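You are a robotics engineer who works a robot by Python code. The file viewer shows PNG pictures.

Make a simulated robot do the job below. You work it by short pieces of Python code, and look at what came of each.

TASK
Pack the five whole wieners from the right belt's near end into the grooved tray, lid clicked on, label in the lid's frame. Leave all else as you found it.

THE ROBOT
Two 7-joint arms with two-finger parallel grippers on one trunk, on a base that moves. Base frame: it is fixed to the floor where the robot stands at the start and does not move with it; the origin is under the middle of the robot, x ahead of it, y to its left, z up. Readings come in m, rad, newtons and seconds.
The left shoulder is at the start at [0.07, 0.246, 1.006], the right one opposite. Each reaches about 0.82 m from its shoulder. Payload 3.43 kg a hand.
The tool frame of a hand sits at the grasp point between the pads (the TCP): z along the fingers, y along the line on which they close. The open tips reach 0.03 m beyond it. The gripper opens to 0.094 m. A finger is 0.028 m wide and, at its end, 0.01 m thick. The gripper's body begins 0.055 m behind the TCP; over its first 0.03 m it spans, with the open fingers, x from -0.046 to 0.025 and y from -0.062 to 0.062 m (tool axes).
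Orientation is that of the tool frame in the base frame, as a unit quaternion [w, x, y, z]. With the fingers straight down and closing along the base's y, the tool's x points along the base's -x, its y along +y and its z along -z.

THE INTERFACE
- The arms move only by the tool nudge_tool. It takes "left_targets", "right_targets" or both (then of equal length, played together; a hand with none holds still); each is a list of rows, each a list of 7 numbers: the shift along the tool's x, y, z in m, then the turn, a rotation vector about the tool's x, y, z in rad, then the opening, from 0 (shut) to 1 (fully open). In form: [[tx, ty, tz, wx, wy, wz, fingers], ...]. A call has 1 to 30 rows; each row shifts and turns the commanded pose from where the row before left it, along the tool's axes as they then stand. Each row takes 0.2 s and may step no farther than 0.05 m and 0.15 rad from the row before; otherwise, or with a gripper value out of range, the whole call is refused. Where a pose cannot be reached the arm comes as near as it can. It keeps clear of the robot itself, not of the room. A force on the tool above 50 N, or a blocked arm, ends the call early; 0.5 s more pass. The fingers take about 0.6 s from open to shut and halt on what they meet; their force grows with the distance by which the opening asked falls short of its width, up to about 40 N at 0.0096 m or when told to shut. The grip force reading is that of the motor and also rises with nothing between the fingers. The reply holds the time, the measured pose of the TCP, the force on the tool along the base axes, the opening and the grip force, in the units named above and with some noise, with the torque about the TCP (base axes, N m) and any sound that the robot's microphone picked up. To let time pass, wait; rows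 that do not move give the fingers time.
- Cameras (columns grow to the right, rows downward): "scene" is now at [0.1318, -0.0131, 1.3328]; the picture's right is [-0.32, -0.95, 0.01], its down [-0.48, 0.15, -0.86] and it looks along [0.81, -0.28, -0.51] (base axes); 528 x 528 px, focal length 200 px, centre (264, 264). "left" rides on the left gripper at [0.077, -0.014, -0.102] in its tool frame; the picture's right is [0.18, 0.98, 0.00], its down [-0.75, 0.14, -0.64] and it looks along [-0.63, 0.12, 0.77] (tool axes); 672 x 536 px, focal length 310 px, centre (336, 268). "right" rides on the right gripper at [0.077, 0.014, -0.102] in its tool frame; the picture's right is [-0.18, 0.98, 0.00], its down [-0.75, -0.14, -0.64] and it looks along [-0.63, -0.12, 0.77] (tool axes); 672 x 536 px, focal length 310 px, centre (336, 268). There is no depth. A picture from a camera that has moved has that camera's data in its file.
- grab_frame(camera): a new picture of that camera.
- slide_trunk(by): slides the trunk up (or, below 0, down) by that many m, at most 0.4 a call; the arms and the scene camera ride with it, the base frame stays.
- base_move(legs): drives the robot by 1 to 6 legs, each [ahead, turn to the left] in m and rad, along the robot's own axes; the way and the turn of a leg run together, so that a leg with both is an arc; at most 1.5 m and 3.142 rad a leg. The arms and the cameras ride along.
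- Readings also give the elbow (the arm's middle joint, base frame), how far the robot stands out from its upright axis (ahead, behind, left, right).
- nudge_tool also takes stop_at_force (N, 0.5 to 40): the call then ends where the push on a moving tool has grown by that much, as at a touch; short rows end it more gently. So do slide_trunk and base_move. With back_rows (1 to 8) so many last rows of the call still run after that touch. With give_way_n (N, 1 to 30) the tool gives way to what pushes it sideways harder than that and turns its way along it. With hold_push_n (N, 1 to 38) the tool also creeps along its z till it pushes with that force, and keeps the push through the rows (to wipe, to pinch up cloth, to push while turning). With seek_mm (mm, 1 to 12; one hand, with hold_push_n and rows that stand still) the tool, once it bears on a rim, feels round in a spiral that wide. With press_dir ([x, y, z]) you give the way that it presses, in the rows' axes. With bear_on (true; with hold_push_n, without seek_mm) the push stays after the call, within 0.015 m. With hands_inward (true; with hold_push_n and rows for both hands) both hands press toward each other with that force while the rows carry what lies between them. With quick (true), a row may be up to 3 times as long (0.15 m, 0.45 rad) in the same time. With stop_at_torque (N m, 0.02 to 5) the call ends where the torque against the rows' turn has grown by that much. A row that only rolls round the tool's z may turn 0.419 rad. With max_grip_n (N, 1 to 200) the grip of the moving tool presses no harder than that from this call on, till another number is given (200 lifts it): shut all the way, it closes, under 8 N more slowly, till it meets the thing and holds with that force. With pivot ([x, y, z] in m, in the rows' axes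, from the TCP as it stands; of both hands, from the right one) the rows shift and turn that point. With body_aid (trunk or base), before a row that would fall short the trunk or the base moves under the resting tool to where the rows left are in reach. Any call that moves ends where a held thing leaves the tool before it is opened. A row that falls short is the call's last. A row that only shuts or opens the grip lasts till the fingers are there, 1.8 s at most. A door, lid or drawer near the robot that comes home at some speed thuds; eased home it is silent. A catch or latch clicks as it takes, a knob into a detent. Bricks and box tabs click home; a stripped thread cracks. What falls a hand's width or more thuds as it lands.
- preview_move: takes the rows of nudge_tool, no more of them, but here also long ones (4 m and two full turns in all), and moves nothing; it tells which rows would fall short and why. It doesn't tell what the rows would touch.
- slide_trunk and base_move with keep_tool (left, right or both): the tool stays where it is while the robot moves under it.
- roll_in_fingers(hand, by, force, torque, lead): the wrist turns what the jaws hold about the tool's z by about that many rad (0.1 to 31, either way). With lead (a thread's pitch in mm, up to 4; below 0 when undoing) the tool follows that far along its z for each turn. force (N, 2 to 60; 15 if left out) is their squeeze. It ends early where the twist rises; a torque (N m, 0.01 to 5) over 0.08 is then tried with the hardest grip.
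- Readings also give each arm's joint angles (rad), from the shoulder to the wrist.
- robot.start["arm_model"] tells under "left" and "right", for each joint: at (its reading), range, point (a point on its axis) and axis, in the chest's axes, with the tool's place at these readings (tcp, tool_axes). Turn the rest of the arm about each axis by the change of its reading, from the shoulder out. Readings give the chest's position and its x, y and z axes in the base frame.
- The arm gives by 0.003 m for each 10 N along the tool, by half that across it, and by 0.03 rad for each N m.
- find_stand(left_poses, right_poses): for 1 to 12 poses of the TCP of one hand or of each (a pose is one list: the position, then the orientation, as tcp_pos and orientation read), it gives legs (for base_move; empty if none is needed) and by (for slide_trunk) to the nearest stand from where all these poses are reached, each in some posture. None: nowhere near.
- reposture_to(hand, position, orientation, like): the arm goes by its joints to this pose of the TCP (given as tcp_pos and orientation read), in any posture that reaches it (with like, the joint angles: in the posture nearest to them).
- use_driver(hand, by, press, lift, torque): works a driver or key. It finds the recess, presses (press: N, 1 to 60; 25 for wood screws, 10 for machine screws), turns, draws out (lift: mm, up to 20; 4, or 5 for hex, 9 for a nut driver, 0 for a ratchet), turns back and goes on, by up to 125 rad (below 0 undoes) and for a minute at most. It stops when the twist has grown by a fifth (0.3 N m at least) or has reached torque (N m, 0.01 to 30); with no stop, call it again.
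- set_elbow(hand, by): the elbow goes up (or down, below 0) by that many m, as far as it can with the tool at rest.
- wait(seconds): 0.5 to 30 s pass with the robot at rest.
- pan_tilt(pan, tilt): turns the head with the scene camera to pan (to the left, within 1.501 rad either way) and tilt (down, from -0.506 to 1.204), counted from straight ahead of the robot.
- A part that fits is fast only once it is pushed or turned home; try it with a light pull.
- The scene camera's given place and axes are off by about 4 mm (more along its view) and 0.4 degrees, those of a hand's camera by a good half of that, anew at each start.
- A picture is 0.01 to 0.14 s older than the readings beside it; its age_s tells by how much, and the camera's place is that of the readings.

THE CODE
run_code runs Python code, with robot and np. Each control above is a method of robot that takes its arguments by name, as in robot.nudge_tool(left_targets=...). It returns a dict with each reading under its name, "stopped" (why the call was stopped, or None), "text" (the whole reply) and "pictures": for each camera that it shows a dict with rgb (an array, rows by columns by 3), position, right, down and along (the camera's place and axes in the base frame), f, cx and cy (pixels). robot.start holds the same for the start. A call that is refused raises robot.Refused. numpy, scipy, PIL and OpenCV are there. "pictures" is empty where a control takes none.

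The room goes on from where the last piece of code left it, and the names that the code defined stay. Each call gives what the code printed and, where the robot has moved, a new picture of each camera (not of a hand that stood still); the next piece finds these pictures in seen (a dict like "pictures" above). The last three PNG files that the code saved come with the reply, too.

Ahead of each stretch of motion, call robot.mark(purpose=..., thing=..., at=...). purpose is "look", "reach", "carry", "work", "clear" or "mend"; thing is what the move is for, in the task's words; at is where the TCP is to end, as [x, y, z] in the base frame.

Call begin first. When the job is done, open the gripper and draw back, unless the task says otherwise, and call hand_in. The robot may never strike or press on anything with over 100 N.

Request:
begin()

```text
The code runs in /workdir/runs/start0.
t: 0.0
left_tcp_pos: [0.4165, -0.0593, 1.1557]
left_orientation: [0.002, 0.0, 1.0, -0.001]
left_wrist_force: [0.7, -0.1, -0.3]
left_torque: [0.0, -0.04, -0.01]
left_gripper_width: 0.0939
left_grip_force: 0.1
left_joint angles: [2.482, -0.091, 1.318, 0.953, 1.614, 2.36, -2.965]
left_elbow: [0.2497, 0.1893, 1.2295]
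right_tcp_pos: [0.4126, -0.4142, 1.1612]
right_orientation: [0.0, 0.0, 1.0, -0.001]
right_wrist_force: [-0.3, -0.7, -0.9]
right_torque: [-0.02, 0.03, -0.01]
right_gripper_width: 0.0938
right_grip_force: 0.1
right_joint angles: [2.939, -0.106, -0.689, 1.395, 0.902, -2.046, 0.037]
right_elbow: [0.1512, -0.2345, 1.2848]
trunk travel left (down, up): [-0.586, 0.254]
robot x, y, heading: [0.0001, -0.0019, 0.003]
stands out: [0.471, 0.273, 0.317, 0.476]
chest position: [-0.0033, 0.0114, 1.0071]
chest axes: [[1.0, 0.0, 0.0035], [0.0, 0.9999, -0.012], [-0.0035, 0.012, 0.9999]]
head pan, tilt: [-0.325, 0.539]
at 0 s; pictures: scene, right, left
```

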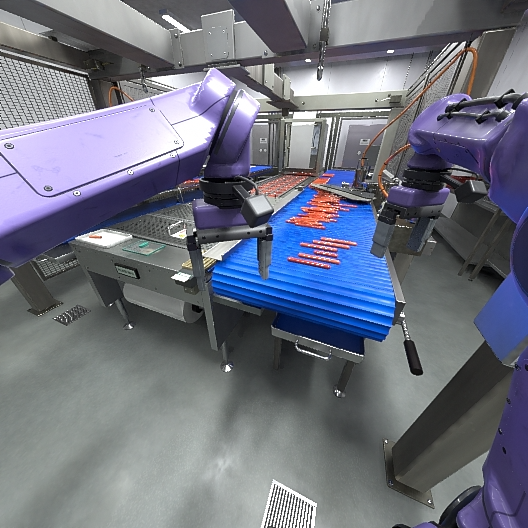

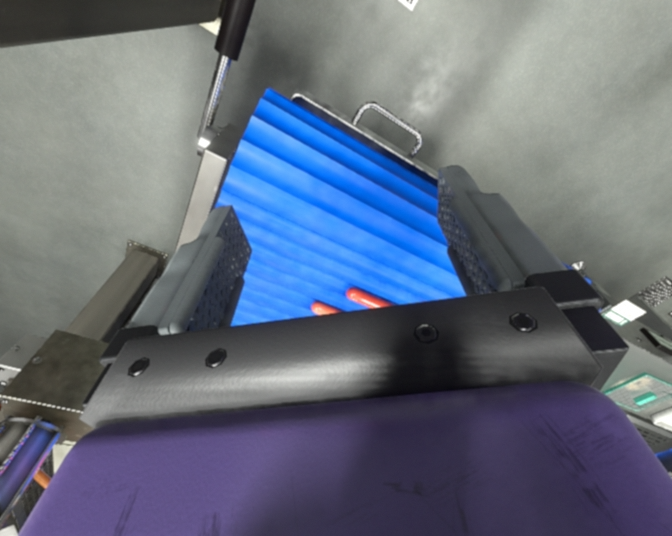

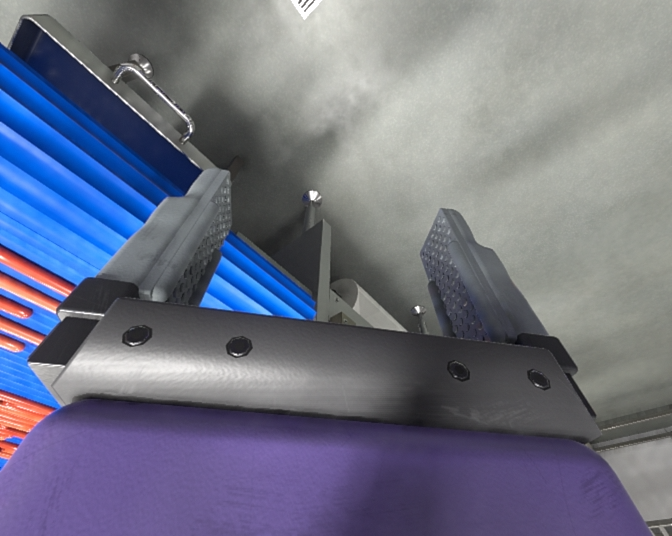

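```python
from PIL import Image
import json
st=robot.start
print(st.keys())
print(st['arm_model'])
def save(im,name,box=None,s=1):
    I=Image.fromarray(np.asarray(im).astype(np.uint8))
    if box: I=I.crop(box)
    if s!=1: I=I.resize((int(I.width*s),int(I.height*s)),Image.LANCZOS)
    I.save(name)
P=st['pictures']['scene']
print({k:v for k,v in P.items() if k!='rgb'})
save(P['rgb'],'a.png',(60,170,240,320),6)
save(P['rgb'],'b.png',(240,160,420,340),6)
save(P['rgb'],'c.png',None,2)
```

```text
dict_keys(['stopped', 'text', 't', 'left_tcp_pos', 'left_orientation', 'left_wrist_force', 'left_torque', 'left_gripper_width', 'left_grip_force', 'left_joint angles', 'left_elbow', 'right_tcp_pos', 'right_orientation', 'right_wrist_force', 'right_torque', 'right_gripper_width', 'right_grip_force', 'right_joint angles', 'right_elbow', 'trunk travel left (down, up)', 'robot x, y, heading', 'stands out', 'chest position', 'chest axes', 'head pan, tilt', 'pictures', 'arm_model'])
{'left': {'at': [2.48151, -0.09111, 1.31755, 0.95225, 1.61391, 2.35951, -2.96497], 'range': [[-1.15192, 2.96706], [-0.40143, 2.56563], [-2.56563, 2.56563], [0.03491, 2.51327], [-2.86234, 2.86234], [-2.86234, 2.86234], [-3.00197, 3.00197]], 'point': [[0.0735, 0.165, -0.0001], [0.0735, 0.2342, 0.0007], [0.1267, 0.2255, 0.0688], [0.2553, 0.1766, 0.2206], [0.3182, 0.1006, 0.2717], [0.4256, -0.0907, 0.3314], [0.4254, -0.0896, 0.2764]], 'axis': [[0.0, -0.9999, -0.012], [-0.7879, -0.0074, 0.6158], [-0.6133, 0.1005, -0.7834], [0.7768, 0.2565, -0.5752], [-0.4722, 0.8415, -0.2625], [0.1533, 0.8419, 0.5175], [0.0034, -0.021, 0.9998]], 'slides': [False, False, False, False, False, False, False], 'tcp': [0.425, -0.0867, 0.1414], 'tool_axes': [[-1.0, -0.0008, 0.0034], [-0.0007, 0.9998, 0.021], [-0.0034, 0.021, -0.9998]]},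 'right': {'at': [2.93983, -0.10664, -0.68888, 1.39417, 0.90251, -2.04518, 0.037], 'range': [[-1.15192, 2.96706], [-0.40143, 2.56563], [-2.56563, 2.56563], [0.03491, 2.51327], [-2.86234, 2.86234], [-2.86234, 2.86234], [-3.00197, 3.00197]], 'point': [[0.0735, -0.1891, -0.0044], [0.0735, -0.2583, -0.0052], [0.0911, -0.2501, 0.0795], [0.1549, -0.2496, 0.2741], [0.2417, -0.3082, 0.311], [0.4221, -0.4457, 0.3279], [0.4218, -0.4445, 0.2729]], 'axis': [[0.0, -0.9999, -0.012], [0.979, 0.0024, -0.2037], [0.2026, 0.0947, 0.9747], [0.6056, 0.77, -0.2007], [0.7932, -0.6045, 0.0741], [0.0281, -0.8542, -0.5192], [-0.0063, 0.0219, -0.9997]], 'slides': [False, False, False, False, False, False, False], 'tcp': [0.4209, -0.4416, 0.1379], 'tool_axes': [[-1.0, 0.0008, 0.0064], [0.0009, 0.9998, 0.0219], [-0.0063, 0.0219, -0.9997]]}}
{'position': array([ 0.1318, -0.0131,  1.3328]), 'right': array([-0.3183, -0.9479,  0.0103]), 'down': array([-0.4845,  0.1534, -0.8613]), 'along': array([ 0.8148, -0.2792, -0.5081]), 'f': 200.1, 'cx': 264.0, 'cy': 264.0, 'age_s': 0.05}
at 0 s; pictures: a.png, b.png, c.png
```

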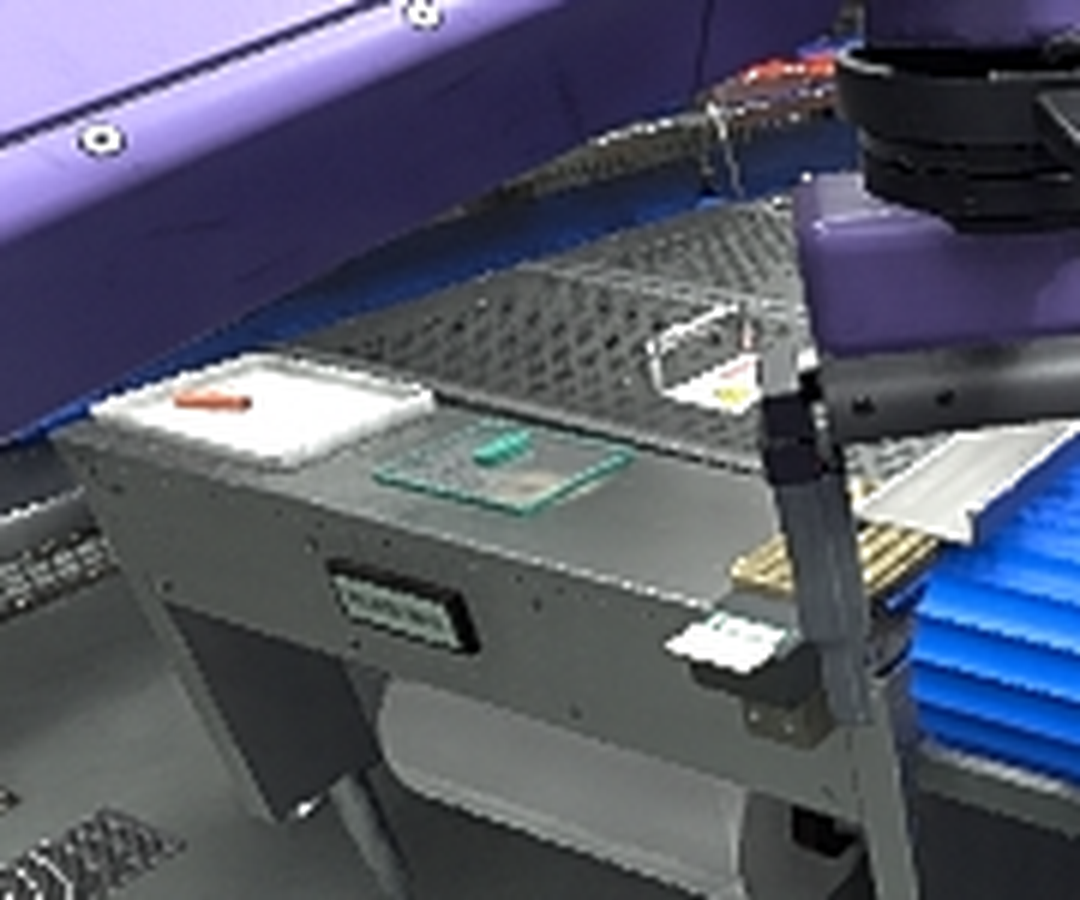

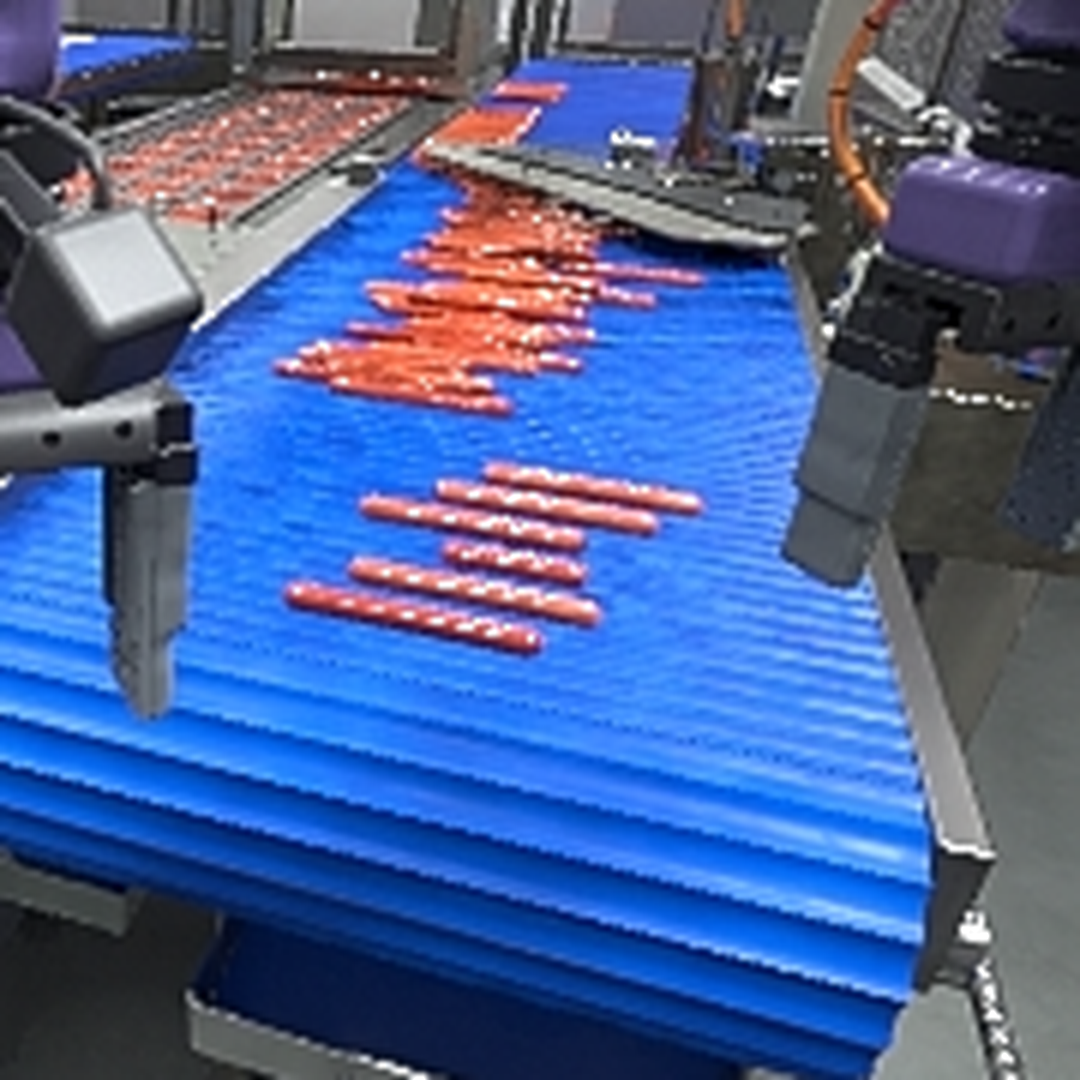

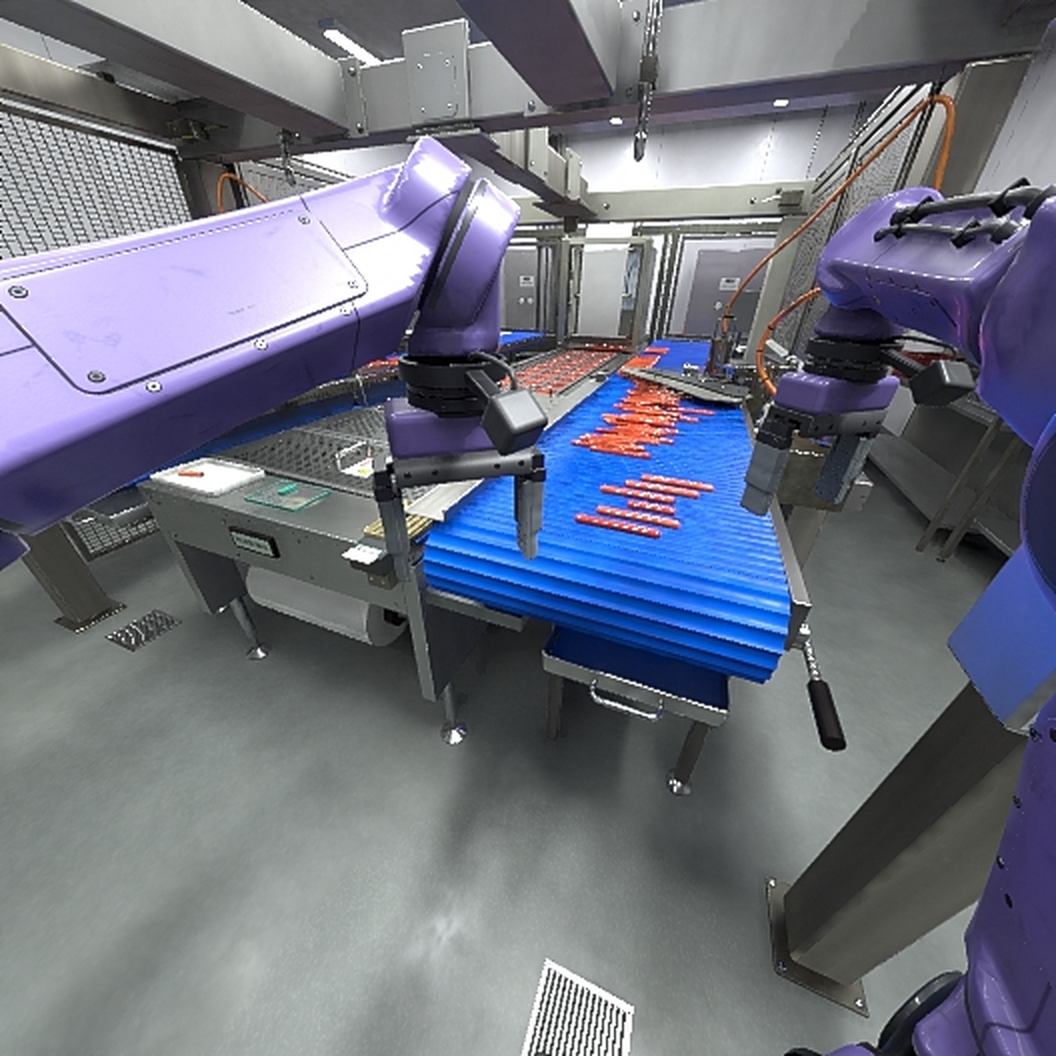

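```python
from scipy.spatial.transform import Rotation as Rot
import cv2
np.set_printoptions(precision=4,suppress=True)
def ray(P,u,v):
    d=np.array(P['along'])+np.array(P['right'])*(u-P['cx'])/P['f']+np.array(P['down'])*(v-P['cy'])/P['f']
    return np.array(P['position']),d/np.linalg.norm(d)
def onz(P,u,v,z):
    o,d=ray(P,u,v); return o+d*(z-o[2])/d[2]
def proj(P,X):
    d=np.array(X)-P['position']; w=d@P['along']
    return np.array([P['cx']+P['f']*(d@P['right'])/w,P['cy']+P['f']*(d@P['down'])/w]).T
def tri(*obs):
    A=np.zeros((3,3));b=np.zeros(3);R=[ray(*o) for o in obs]
    for o,d in R:
        M=np.eye(3)-np.outer(d,d);A+=M;b+=M@o
    X=np.linalg.solve(A,b)
    return X,[round(float(np.linalg.norm(np.cross(X-o,d))),4) for o,d in R]
S0=st['pictures']['scene'];R0=st['pictures']['right'];L0=st['pictures']['left']
print(tri((S0,330,266.8),(R0,349,293)))
print(tri((S0,340,262),(R0,313,307)))
save(R0['rgb'],'a.png',(552,250,672,480),5)
save(L0['rgb'],'b.png',(0,200,200,480),4)
save(L0['rgb'],'c.png',(250,180,450,350),5)
```

```text
(array([ 0.6363, -0.4378,  0.9599]), [0.0017, 0.0017])
(array([ 0.6528, -0.4923,  0.9615]), [0.0016, 0.0016])
at 0 s; pictures: a.png, b.png, c.png
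```

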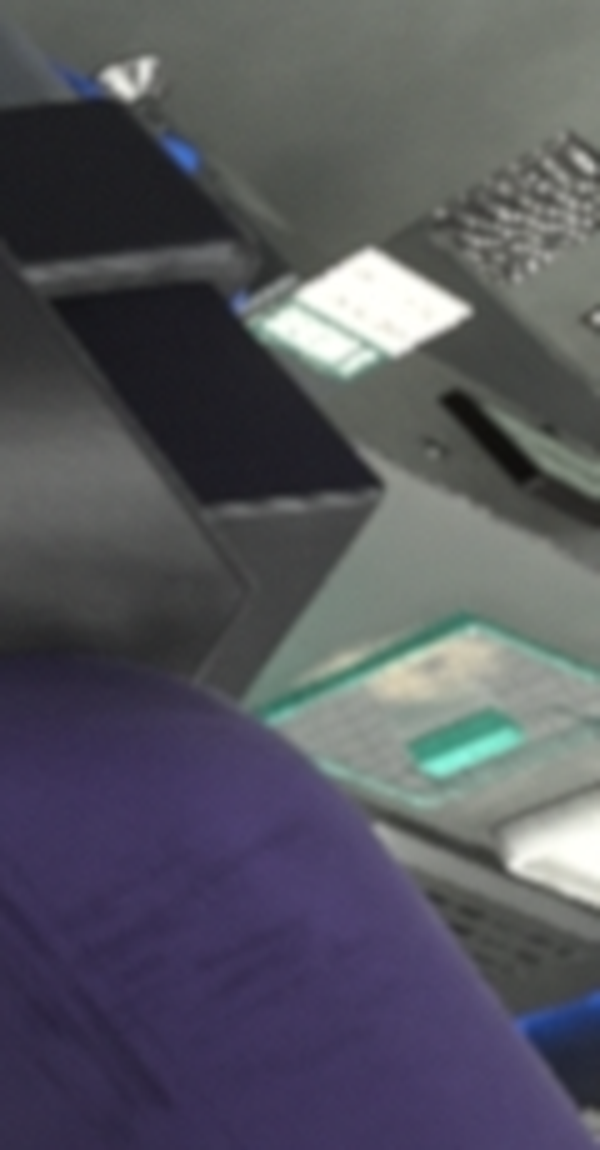

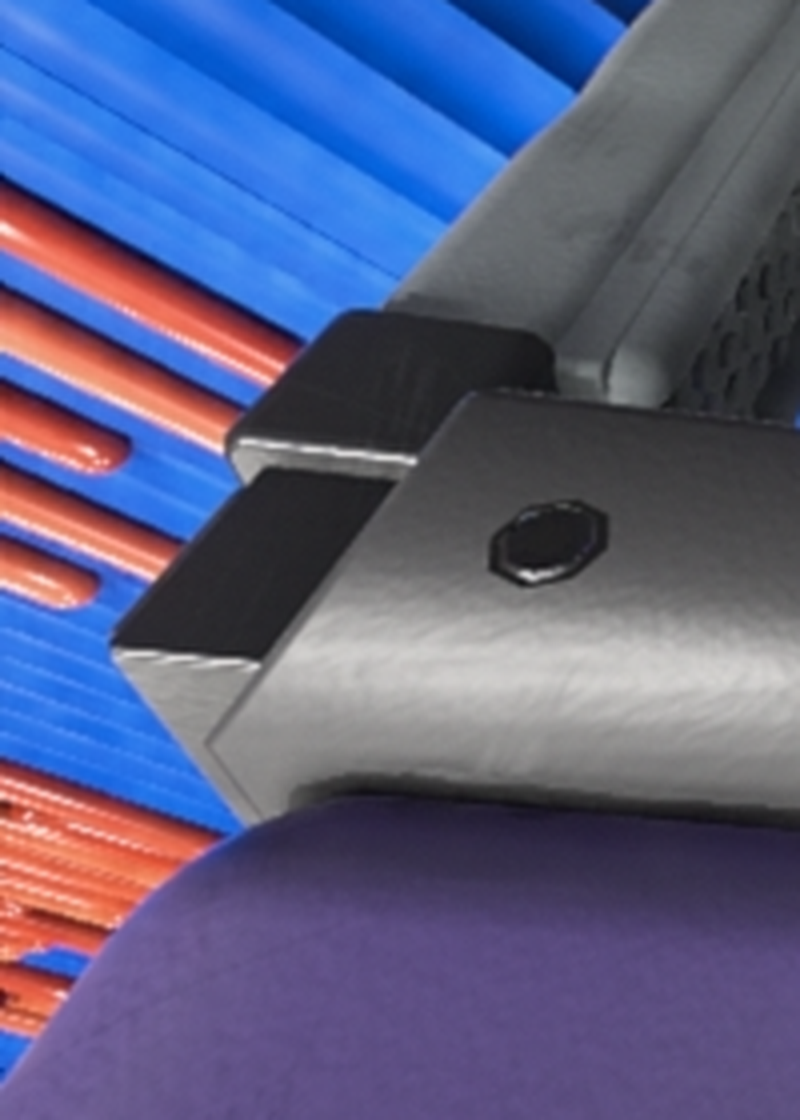

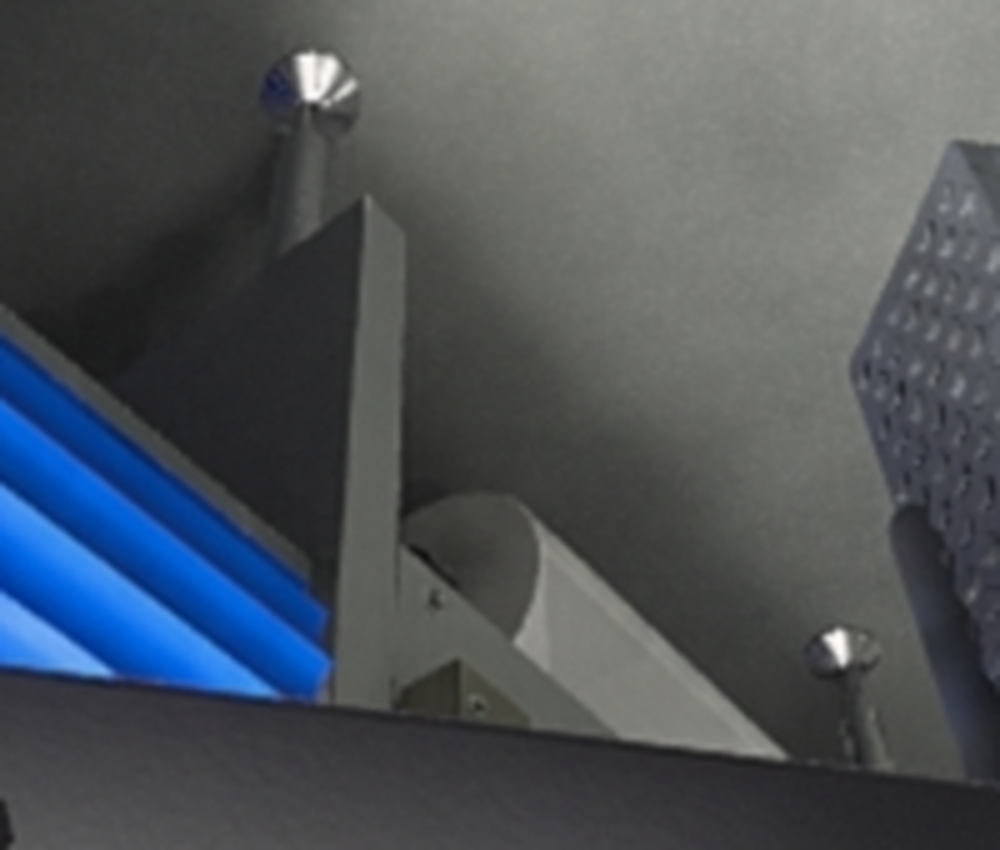

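```python
print('label NL',tri((S0,171.3,278),(R0,646.6,312)))
print('label NR',tri((S0,184.2,282),(R0,626,299.2)))
print('lid NR',tri((S0,147.5,255.8),(R0,645,372.6)))
print('knob',tri((S0,143.7,244.3),(R0,645.4,398.5)))
print('foot',tri((S0,227,367.5),(L0,312,198)))
print('foot2',tri((S0,129,326),(L0,418.5,310)))
for n,(a,b) in {'w1':((288,594),(540,642)),'w2':((352,568),(600,613)),'w3':((445,549),(585,573)),'w4':((362,505),(583,540)),'w5':((438,489),(658,523)),'w6':((485,471),(703,504))}.items():
    A=onz(S0,240+a[0]/6,160+a[1]/6,0.96);B=onz(S0,240+b[0]/6,160+b[1]/6,0.96)
    print(n,A,B,(A+B)/2,np.linalg.norm(A-B),np.degrees(np.arctan2(*(A-B)[[1,0]])))
for n,p,z in [('tray NL',(182,265),0.9),('tray FR',(216,260),0.9),('tray NR',(205,271),0.9),('belt NL',(213,283),0.9),('belt NR',(392,330),0.9),('post',(385,440),0),('post',(386,482),0),('post',(433,507),0),('handle',(416,372),0.8),('tabL',(68,242),0.87),('tabR',(176,271),0.87)]:
    print(n,onz(S0,*p,z))
print('handle',tri((S0,408,342),(R0,228,55)))
print('trayhandle',tri((S0,297,348),(R0,421,138)))
```

```text
label NL (array([0.9196, 0.1315, 0.8412]), [0.0045, 0.0045])
label NR (array([0.8766, 0.0798, 0.8379]), [0.005, 0.005])
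lid NR (array([1.2241, 0.2723, 0.8128]), [0.0066, 0.0066])
knob (array([1.3276, 0.2998, 0.8365]), [0.0083, 0.0083])
foot (array([ 1.0361, -0.0569, -0.0584]), [0.0084, 0.0084])
foot2 (array([ 1.6739,  0.6973, -0.0486]), [0.0102, 0.0102])
w1 [ 0.7376 -0.3178  0.96  ] [ 0.6378 -0.4377  0.96  ] [ 0.6877 -0.3778  0.96  ] 0.15601103741940112 50.21045840748789
w2 [ 0.7574 -0.3735  0.96  ] [ 0.6564 -0.4943  0.96  ] [ 0.7069 -0.4339  0.96  ] 0.15753651642452463 50.10484290582809
w3 [ 0.7634 -0.4476  0.96  ] [ 0.7044 -0.5183  0.96  ] [ 0.7339 -0.483   0.96  ] 0.09209915748924391 50.21934816896188
w4 [ 0.8449 -0.4263  0.96  ] [ 0.7466 -0.5475  0.96  ] [ 0.7957 -0.4869  0.96  ] 0.15600602850893963 50.93289480673955
w5 [ 0.8536 -0.4952  0.96  ] [ 0.7536 -0.6164  0.96  ] [ 0.8036 -0.5558  0.96  ] 0.1571308765748465 50.499072241761816
w6 [ 0.873  -0.5486  0.96  ] [ 0.7707 -0.6706  0.96  ] [ 0.8218 -0.6096  0.96  ] 0.15922963342334037 50.03524061566594
tray NL [0.9216 0.0791 0.9   ]
tray FR [ 0.9221 -0.0612  0.9   ]
tray NR [ 0.8448 -0.0086  0.9   ]
belt NL [ 0.7526 -0.0299  0.9   ]
belt NR [ 0.3805 -0.4731  0.9   ]
post [ 0.3394 -0.7724  0.    ]
post [ 0.2178 -0.6517  0.    ]
post [ 0.0952 -0.7837  0.    ]
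handle [ 0.3038 -0.519   0.8   ]
tabL [1.4212 0.678  0.87  ]
tabR [0.9315 0.1089 0.87  ]
handle (array([ 0.3547, -0.5212,  0.8618]), [0.0007, 0.0007])
trayhandle (array([ 0.5393, -0.2854,  0.6969]), [0.0018, 0.0018])
at 0 s; pictures: none, as the robot has not moved
```

```python
AM=st['arm_model']
def q2R(q): return Rot.from_quat([q[1],q[2],q[3],q[0]]).as_matrix()
def R2q(R):
    q=Rot.from_matrix(R).as_quat(); return [q[3],q[0],q[1],q[2]]
def Rz(a): return Rot.from_rotvec([0,0,a]).as_matrix()
RD=np.diag([-1.,1,-1])
def down(yawdeg): return Rz(np.radians(yawdeg))@RD
def pose(p,R): return [float(x) for x in list(p)+list(R2q(R))]
def fk(h,q,full=False):
    m=AM[h];R=np.eye(3);t=np.zeros(3);pts=[];axs=[]
    for i in range(7):
        a=np.array(m['axis'][i]);a=a/np.linalg.norm(a);p=np.array(m['point'][i])
        pts.append(R@p+t);axs.append(R@a)
        Ri=cv2.Rodrigues(a*(q[i]-m['at'][i]))[0]
        t=R@(p-Ri@p)+t;R=R@Ri
    T=R@np.array(m['tcp'])+t; Rt=R@np.array(m['tool_axes']).T
    return (T,Rt,np.array(pts),np.array(axs)) if full else (T,Rt)
TH=np.radians(-39.7)
U=np.array([np.cos(TH),np.sin(TH),0]);V=np.array([-np.sin(TH),np.cos(TH),0]);Z=np.array([0,0,1.])
def M(u,v,z): return U*u+V*v+Z*z
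def toM(p): p=np.array(p); return np.array([p@U,p@V,p@Z]).T
print(onz(S0,290,505,0))
for yaw in (-40,140):
  for y2 in (50,-130):
    r=robot.find_stand(right_poses=[pose([0.6877,-0.3778,0.96],down(yaw)),pose([0.8218,-0.6096,0.96],down(yaw)),pose([0.9,0,0.89],down(y2))])
    print(yaw,y2,r['text'])
```

```text
[ 0.2957 -0.2009  0.    ]
-40 50 legs: [[0.0, -0.244], [0.3092, 0.0], [0.0, 0.768]]
by: 0.0
-40 -130 legs: [[0.0, -0.244], [0.3092, 0.0], [0.0, 0.768]]
by: 0.0
140 50 legs: [[0.0, -0.244], [0.3092, 0.0], [0.0, 0.768]]
by: 0.0
140 -130 legs: [[0.0, -0.244], [0.3092, 0.0], [0.0, 0.768]]
by: 0.0
at 0 s; pictures: scene
```

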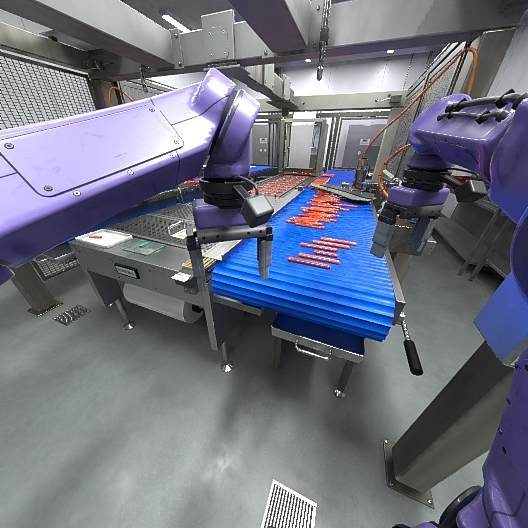

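```python
robot.mark(purpose='look',thing='belt, grooved tray and the floor before them',at=list(st['right_tcp_pos']))
r=robot.pan_tilt(pan=0.0,tilt=0.9)
print(r['text'])
```

```text
t: 1.2
left_tcp_pos: [0.4165, -0.0595, 1.1557]
left_orientation: [0.003, 0.0, 1.0, -0.002]
left_wrist_force: [-0.3, 0.2, 0.2]
left_torque: [0.02, 0.02, 0.01]
left_gripper_width: 0.0939
left_grip_force: 0.0
left_joint angles: [2.48, -0.086, 1.319, 0.956, 1.614, 2.354, -2.96]
left_elbow: [0.2518, 0.193, 1.2262]
right_tcp_pos: [0.4131, -0.4142, 1.16]
right_orientation: [0.0, 0.001, 1.0, -0.002]
right_wrist_force: [-0.3, -0.3, 0.0]
right_torque: [0.0, -0.01, -0.01]
right_gripper_width: 0.0938
right_grip_force: 0.1
right_joint angles: [2.939, -0.11, -0.688, 1.396, 0.901, -2.04, 0.037]
right_elbow: [0.1514, -0.2337, 1.2844]
trunk travel left (down, up): [-0.586, 0.254]
robot x, y, heading: [0.0001, -0.0019, 0.003]
stands out: [0.471, 0.273, 0.316, 0.476]
chest position: [-0.0039, 0.0115, 1.0077]
chest axes: [[1.0, 0.0001, 0.004], [0.0, 0.9999, -0.0111], [-0.004, 0.0111, 0.9999]]
head pan, tilt: [0.002, 0.901]
at 1 s; pictures: scene
```

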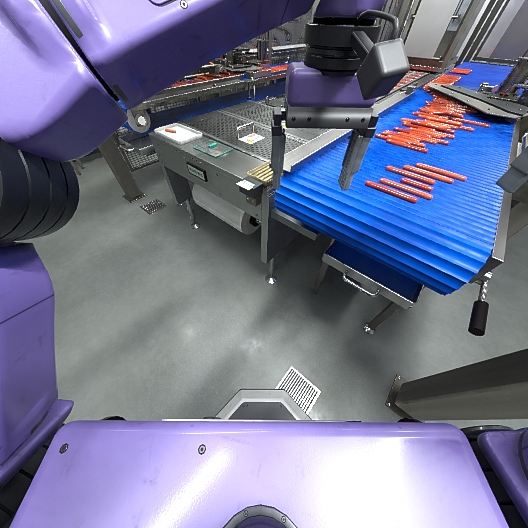

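```python
S1=seen['scene']
print({k:v for k,v in S1.items() if k!='rgb'})
for z in (0.05,0.15,0.3): print(z,onz(S1,241,389,z),onz(S1,284,389,z),onz(S1,113,416,z),onz(S1,410,418,z))
print('chest',onz(S1,264,421,1.1),onz(S1,264,421,1.2))
save(S1['rgb'],'a.png',(140,100,310,220),6)
save(S1['rgb'],'b.png',(340,130,500,230),6)
print('label NL',tri((S1,236.5,185),(R0,646.6,312)))
print('foot',onz(S1,271,281.5,0),toM(onz(S1,271,281.5,0)),toM(onz(S1,368,330,0)),toM(onz(S1,194,227,0)))
from scipy.optimize import least_squares
def ik(h,p,R,q0=None,n=12,seed=0):
    lo,hi=np.array(AM[h]['range']).T; rg=np.random.default_rng(seed); out=[]
    for k in range(n):
        q=np.clip(q0,lo+.02,hi-.02) if (k==0 and q0 is not None) else rg.uniform(lo,hi)
        for it in range(60):
            T,Rt,pts,axs=fk(h,q,True)
            e=np.r_[p-T,0.3*cv2.Rodrigues(R@Rt.T)[0].ravel()]
            if np.linalg.norm(e)<3e-4: break
            J=np.r_[np.cross(axs,T-pts).T,0.3*axs.T]
            dq=J.T@np.linalg.solve(J@J.T+1e-4*np.eye(6),e)
            bl=((q<=lo+.021)&(dq<0))|((q>=hi-.021)&(dq>0))
            if bl.any():
                J[:,bl]=0;dq=J.T@np.linalg.solve(J@J.T+1e-4*np.eye(6),e)
            dq*=min(1,0.4/np.abs(dq).max())
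            q=np.clip(q+dq,lo+.02,hi-.02)
        if np.linalg.norm(e)<1e-3: out.append(q)
    return out
def chestpose(stand,p,R):
    # stand: u,v,heading (deg, machine frame),chest z
    Rc=Rz(TH+np.radians(stand[2])); c=M(stand[0],stand[1],stand[3])+Rc@np.array([-0.004,0.011,0])
    return Rc.T@(np.array(p)-c),Rc.T@R
def dM(y): return down(np.degrees(TH)+y)
for stand in [(0.3,0.3,0,1.15),(0.3,0.35,20,1.15),(0.3,0.3,40,1.15),(0.28,0.23,40,1.15),(0.28,0.23,40,1.0)]:
    print(stand)
    for h,n,p,ys in [('right','w1',M(.77,.153,.96),(0,180)),('right','w6',M(1.02,.065,.96),(0,180)),('right','tray',M(.72,.56,.88),(90,-90)),('left','lid',M(.74,.98,.88),(90,-90)),('left','tray',M(.72,.56,.88),(90,-90))]:
        print('  ',h,n,[(y,len(ik(h,*chestpose(stand,p,dM(y))))) for y in ys])
```

```text
{'position': array([0.121 , 0.0145, 1.3019]), 'right': array([ 0.0016, -0.9999,  0.0111]), 'down': array([-0.7817, -0.0082, -0.6235]), 'along': array([ 0.6236, -0.0077, -0.7817]), 'f': 200.1, 'cx': 264.0, 'cy': 264.0, 'age_s': 0.052}
0.05 [0.2653 0.1235 0.05  ] [ 0.2659 -0.1061  0.05  ] [0.1493 0.7482 0.05  ] [ 0.1441 -0.7281  0.05  ]
0.15 [0.2537 0.1148 0.15  ] [ 0.2543 -0.0965  0.15  ] [0.1471 0.6896 0.15  ] [ 0.1423 -0.6688  0.15  ]
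0.3 [0.2364 0.1018 0.3   ] [ 0.237  -0.0821  0.3   ] [0.1437 0.6017 0.3   ] [ 0.1395 -0.5798  0.3   ]
chest [0.1226 0.0123 1.1   ] [0.1218 0.0134 1.2   ]
label NL (array([0.9141, 0.1274, 0.8424]), [0.0022, 0.0022])
foot [ 0.9859 -0.0531  0.    ] [0.7925 0.5889 0.    ] [ 0.907  -0.1419  0.    ] [0.8046 1.5542 0.    ]
(0.3, 0.3, 0, 1.15)
   right w1 [(0, 5), (180, 5)]
   right w6 [(0, 0), (180, 0)]
   right tray [(90, 0), (-90, 0)]
   left lid [(90, 5), (-90, 8)]
   left tray [(90, 5), (-90, 6)]
(0.3, 0.35, 20, 1.15)
   right w1 [(0, 5), (180, 7)]
   right w6 [(0, 5), (180, 7)]
   right tray [(90, 3), (-90, 6)]
   left lid [(90, 6), (-90, 9)]
   left tray [(90, 6), (-90, 5)]
(0.3, 0.3, 40, 1.15)
code6:24: RuntimeWarning: divide by zero encountered in scalar divide
  dq*=min(1,0.4/np.abs(dq).max())
   right w1 [(0, 5), (180, 6)]
   right w6 [(0, 7), (180, 6)]
   right tray [(90, 2), (-90, 4)]
   left lid [(90, 0), (-90, 0)]
   left tray [(90, 3), (-90, 6)]
(0.28, 0.23, 40, 1.15)
   right w1 [(0, 3), (180, 5)]
   right w6 [(0, 3), (180, 5)]
   right tray [(90, 2), (-90, 5)]
   left lid [(90, 0), (-90, 0)]
   left tray [(90, 4), (-90, 6)]
(0.28, 0.23, 40, 1.0)
   right w1 [(0, 3), (180, 4)]
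   right w6 [(0, 5), (180, 4)]
   right tray [(90, 3), (-90, 5)]
   left lid [(90, 0), (-90, 0)]
   left tray [(90, 3), (-90, 5)]
at 1 s; pictures: a.png, b.png
```

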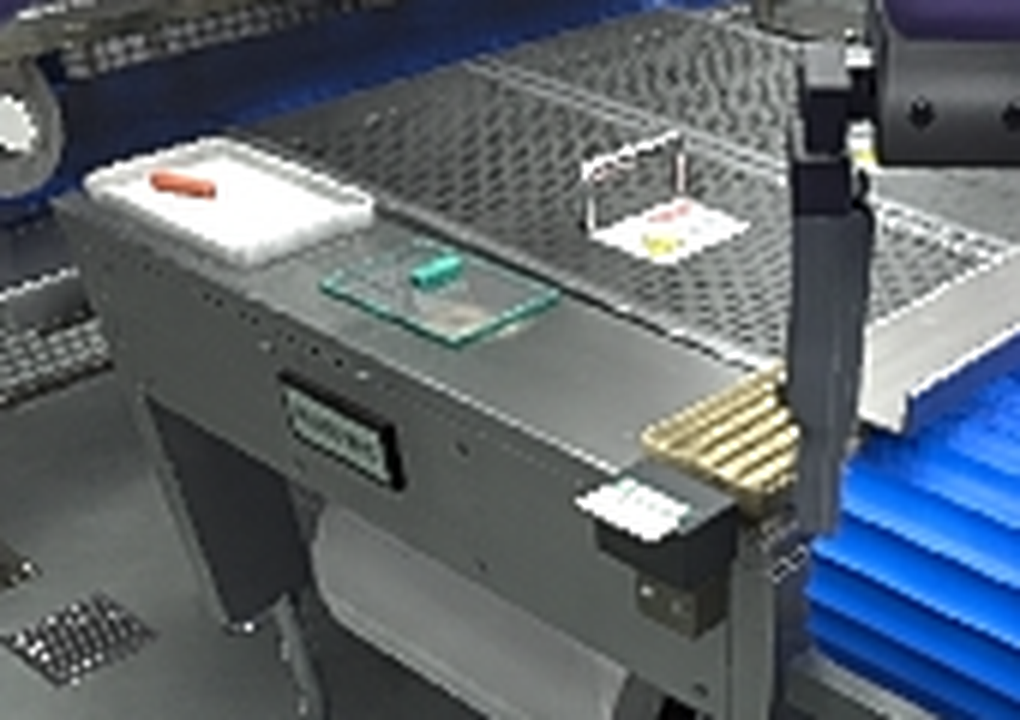

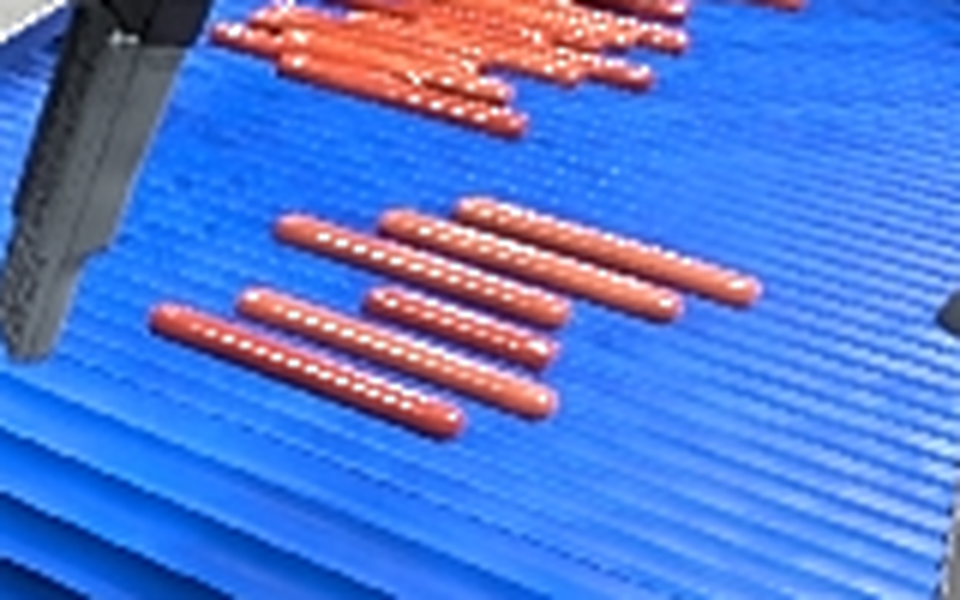

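```python
def arcs(legs,s=(0,0,0)):
    x,y,h=s
    for L,a in legs:
        c=L*np.sinc(a/2/np.pi); x+=c*np.cos(h+a/2);y+=c*np.sin(h+a/2);h+=a
    return np.array([x,y,h])
g=M(0.29,0.42,0); gh=TH+np.radians(35)
s0=r['robot x, y, heading']
sol=least_squares(lambda p:arcs([(p[0],p[1]),(p[0],p[2])],s0)-np.r_[g[:2],gh],[0.25,0.5,-0.5]).x
print(sol)
robot.mark(purpose='reach',thing='wieners on the right belt',at=[float(x) for x in M(0.866,0.318,1.16)])
r=robot.base_move(legs=[[float(sol[0]),float(sol[1])],[float(sol[0]),float(sol[2])]])
print(r['text'])
```

```text
[ 0.2598  0.5909 -0.6759]
t: 5.7
left_tcp_pos: [0.9038, 0.0447, 1.1546]
left_orientation: [0.001, 0.04, 0.999, -0.002]
left_wrist_force: [0.5, -0.2, 0.0]
left_torque: [-0.01, 0.01, 0.02]
left_gripper_width: 0.0939
left_grip_force: 0.1
left_joint angles: [2.489, -0.037, 1.333, 1.012, 1.62, 2.339, -2.939]
left_elbow: [0.7587, 0.3242, 1.2276]
right_tcp_pos: [0.8708, -0.3067, 1.1591]
right_orientation: [-0.001, 0.039, 0.999, -0.001]
right_wrist_force: [-0.3, 0.6, 0.0]
right_torque: [0.01, 0.02, -0.02]
right_gripper_width: 0.0938
right_grip_force: 0.1
right_joint angles: [2.962, -0.138, -0.675, 1.412, 0.909, -2.054, 0.058]
right_elbow: [0.6154, -0.0943, 1.2867]
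trunk travel left (down, up): [-0.586, 0.254]
robot x, y, heading: [0.4936, 0.1411, -0.082]
stands out: [0.473, 0.272, 0.309, 0.477]
chest position: [0.4924, 0.1403, 1.0066]
chest axes: [[0.9968, -0.08, 0.0003], [0.08, 0.9968, 0.0], [-0.0003, 0.0001, 1.0]]
head pan, tilt: [0.002, 0.902]
at 6 s; pictures: scene, right, left
```

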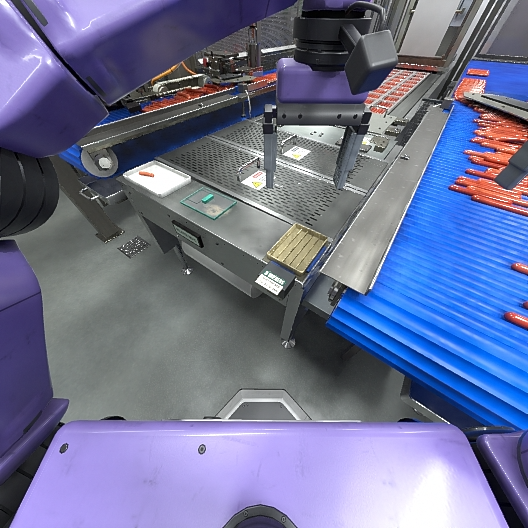

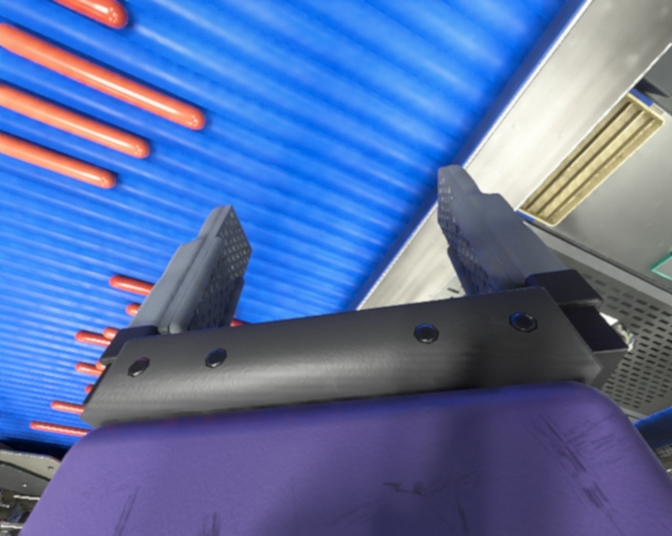

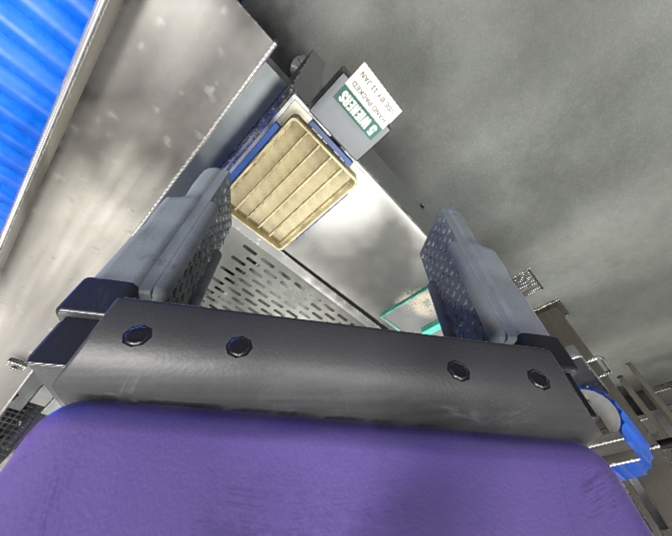

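```python
S2,R2,L2=seen['scene'],seen['right'],seen['left']
def grid(P,name,box,s,pts=None,step=20,lines=None):
    im=P['rgb'] if isinstance(P,dict) else P
    I=np.array(Image.fromarray(np.asarray(im).astype(np.uint8)).crop(box).resize((int((box[2]-box[0])*s),int((box[3]-box[1])*s)),Image.BICUBIC)).copy()
    for x in range((box[0]//step+1)*step,box[2],step):
        X=int((x-box[0])*s);cv2.line(I,(X,0),(X,8),(255,255,0),1);cv2.putText(I,str(x),(X-12,20),0,0.4,(255,255,0),1)
    for y in range((box[1]//step+1)*step,box[3],step):
        Y=int((y-box[1])*s);cv2.line(I,(0,Y),(8,Y),(255,255,0),1);cv2.putText(I,str(y),(10,Y+4),0,0.4,(255,255,0),1)
    f=lambda p:(int(round((p[0]-box[0])*s)),int(round((p[1]-box[1])*s)))
    if pts is not None:
        for p in pts: cv2.drawMarker(I,f(proj(P,p)),(255,0,255),cv2.MARKER_CROSS,9,1)
    if lines is not None:
        for l in lines:
            for a,b in zip(l[:-1],l[1:]): cv2.line(I,f(proj(P,a)),f(proj(P,b)),(255,0,255),1,cv2.LINE_AA)
    Image.fromarray(I).save(name)
grid(L2,'a.png',(210,40,420,260),5)
grid(S2,'b.png',(245,210,365,310),9)
grid(R2,'c.png',(500,70,672,240),6)
```

```text
at 6 s; pictures: a.png, b.png, c.png
```

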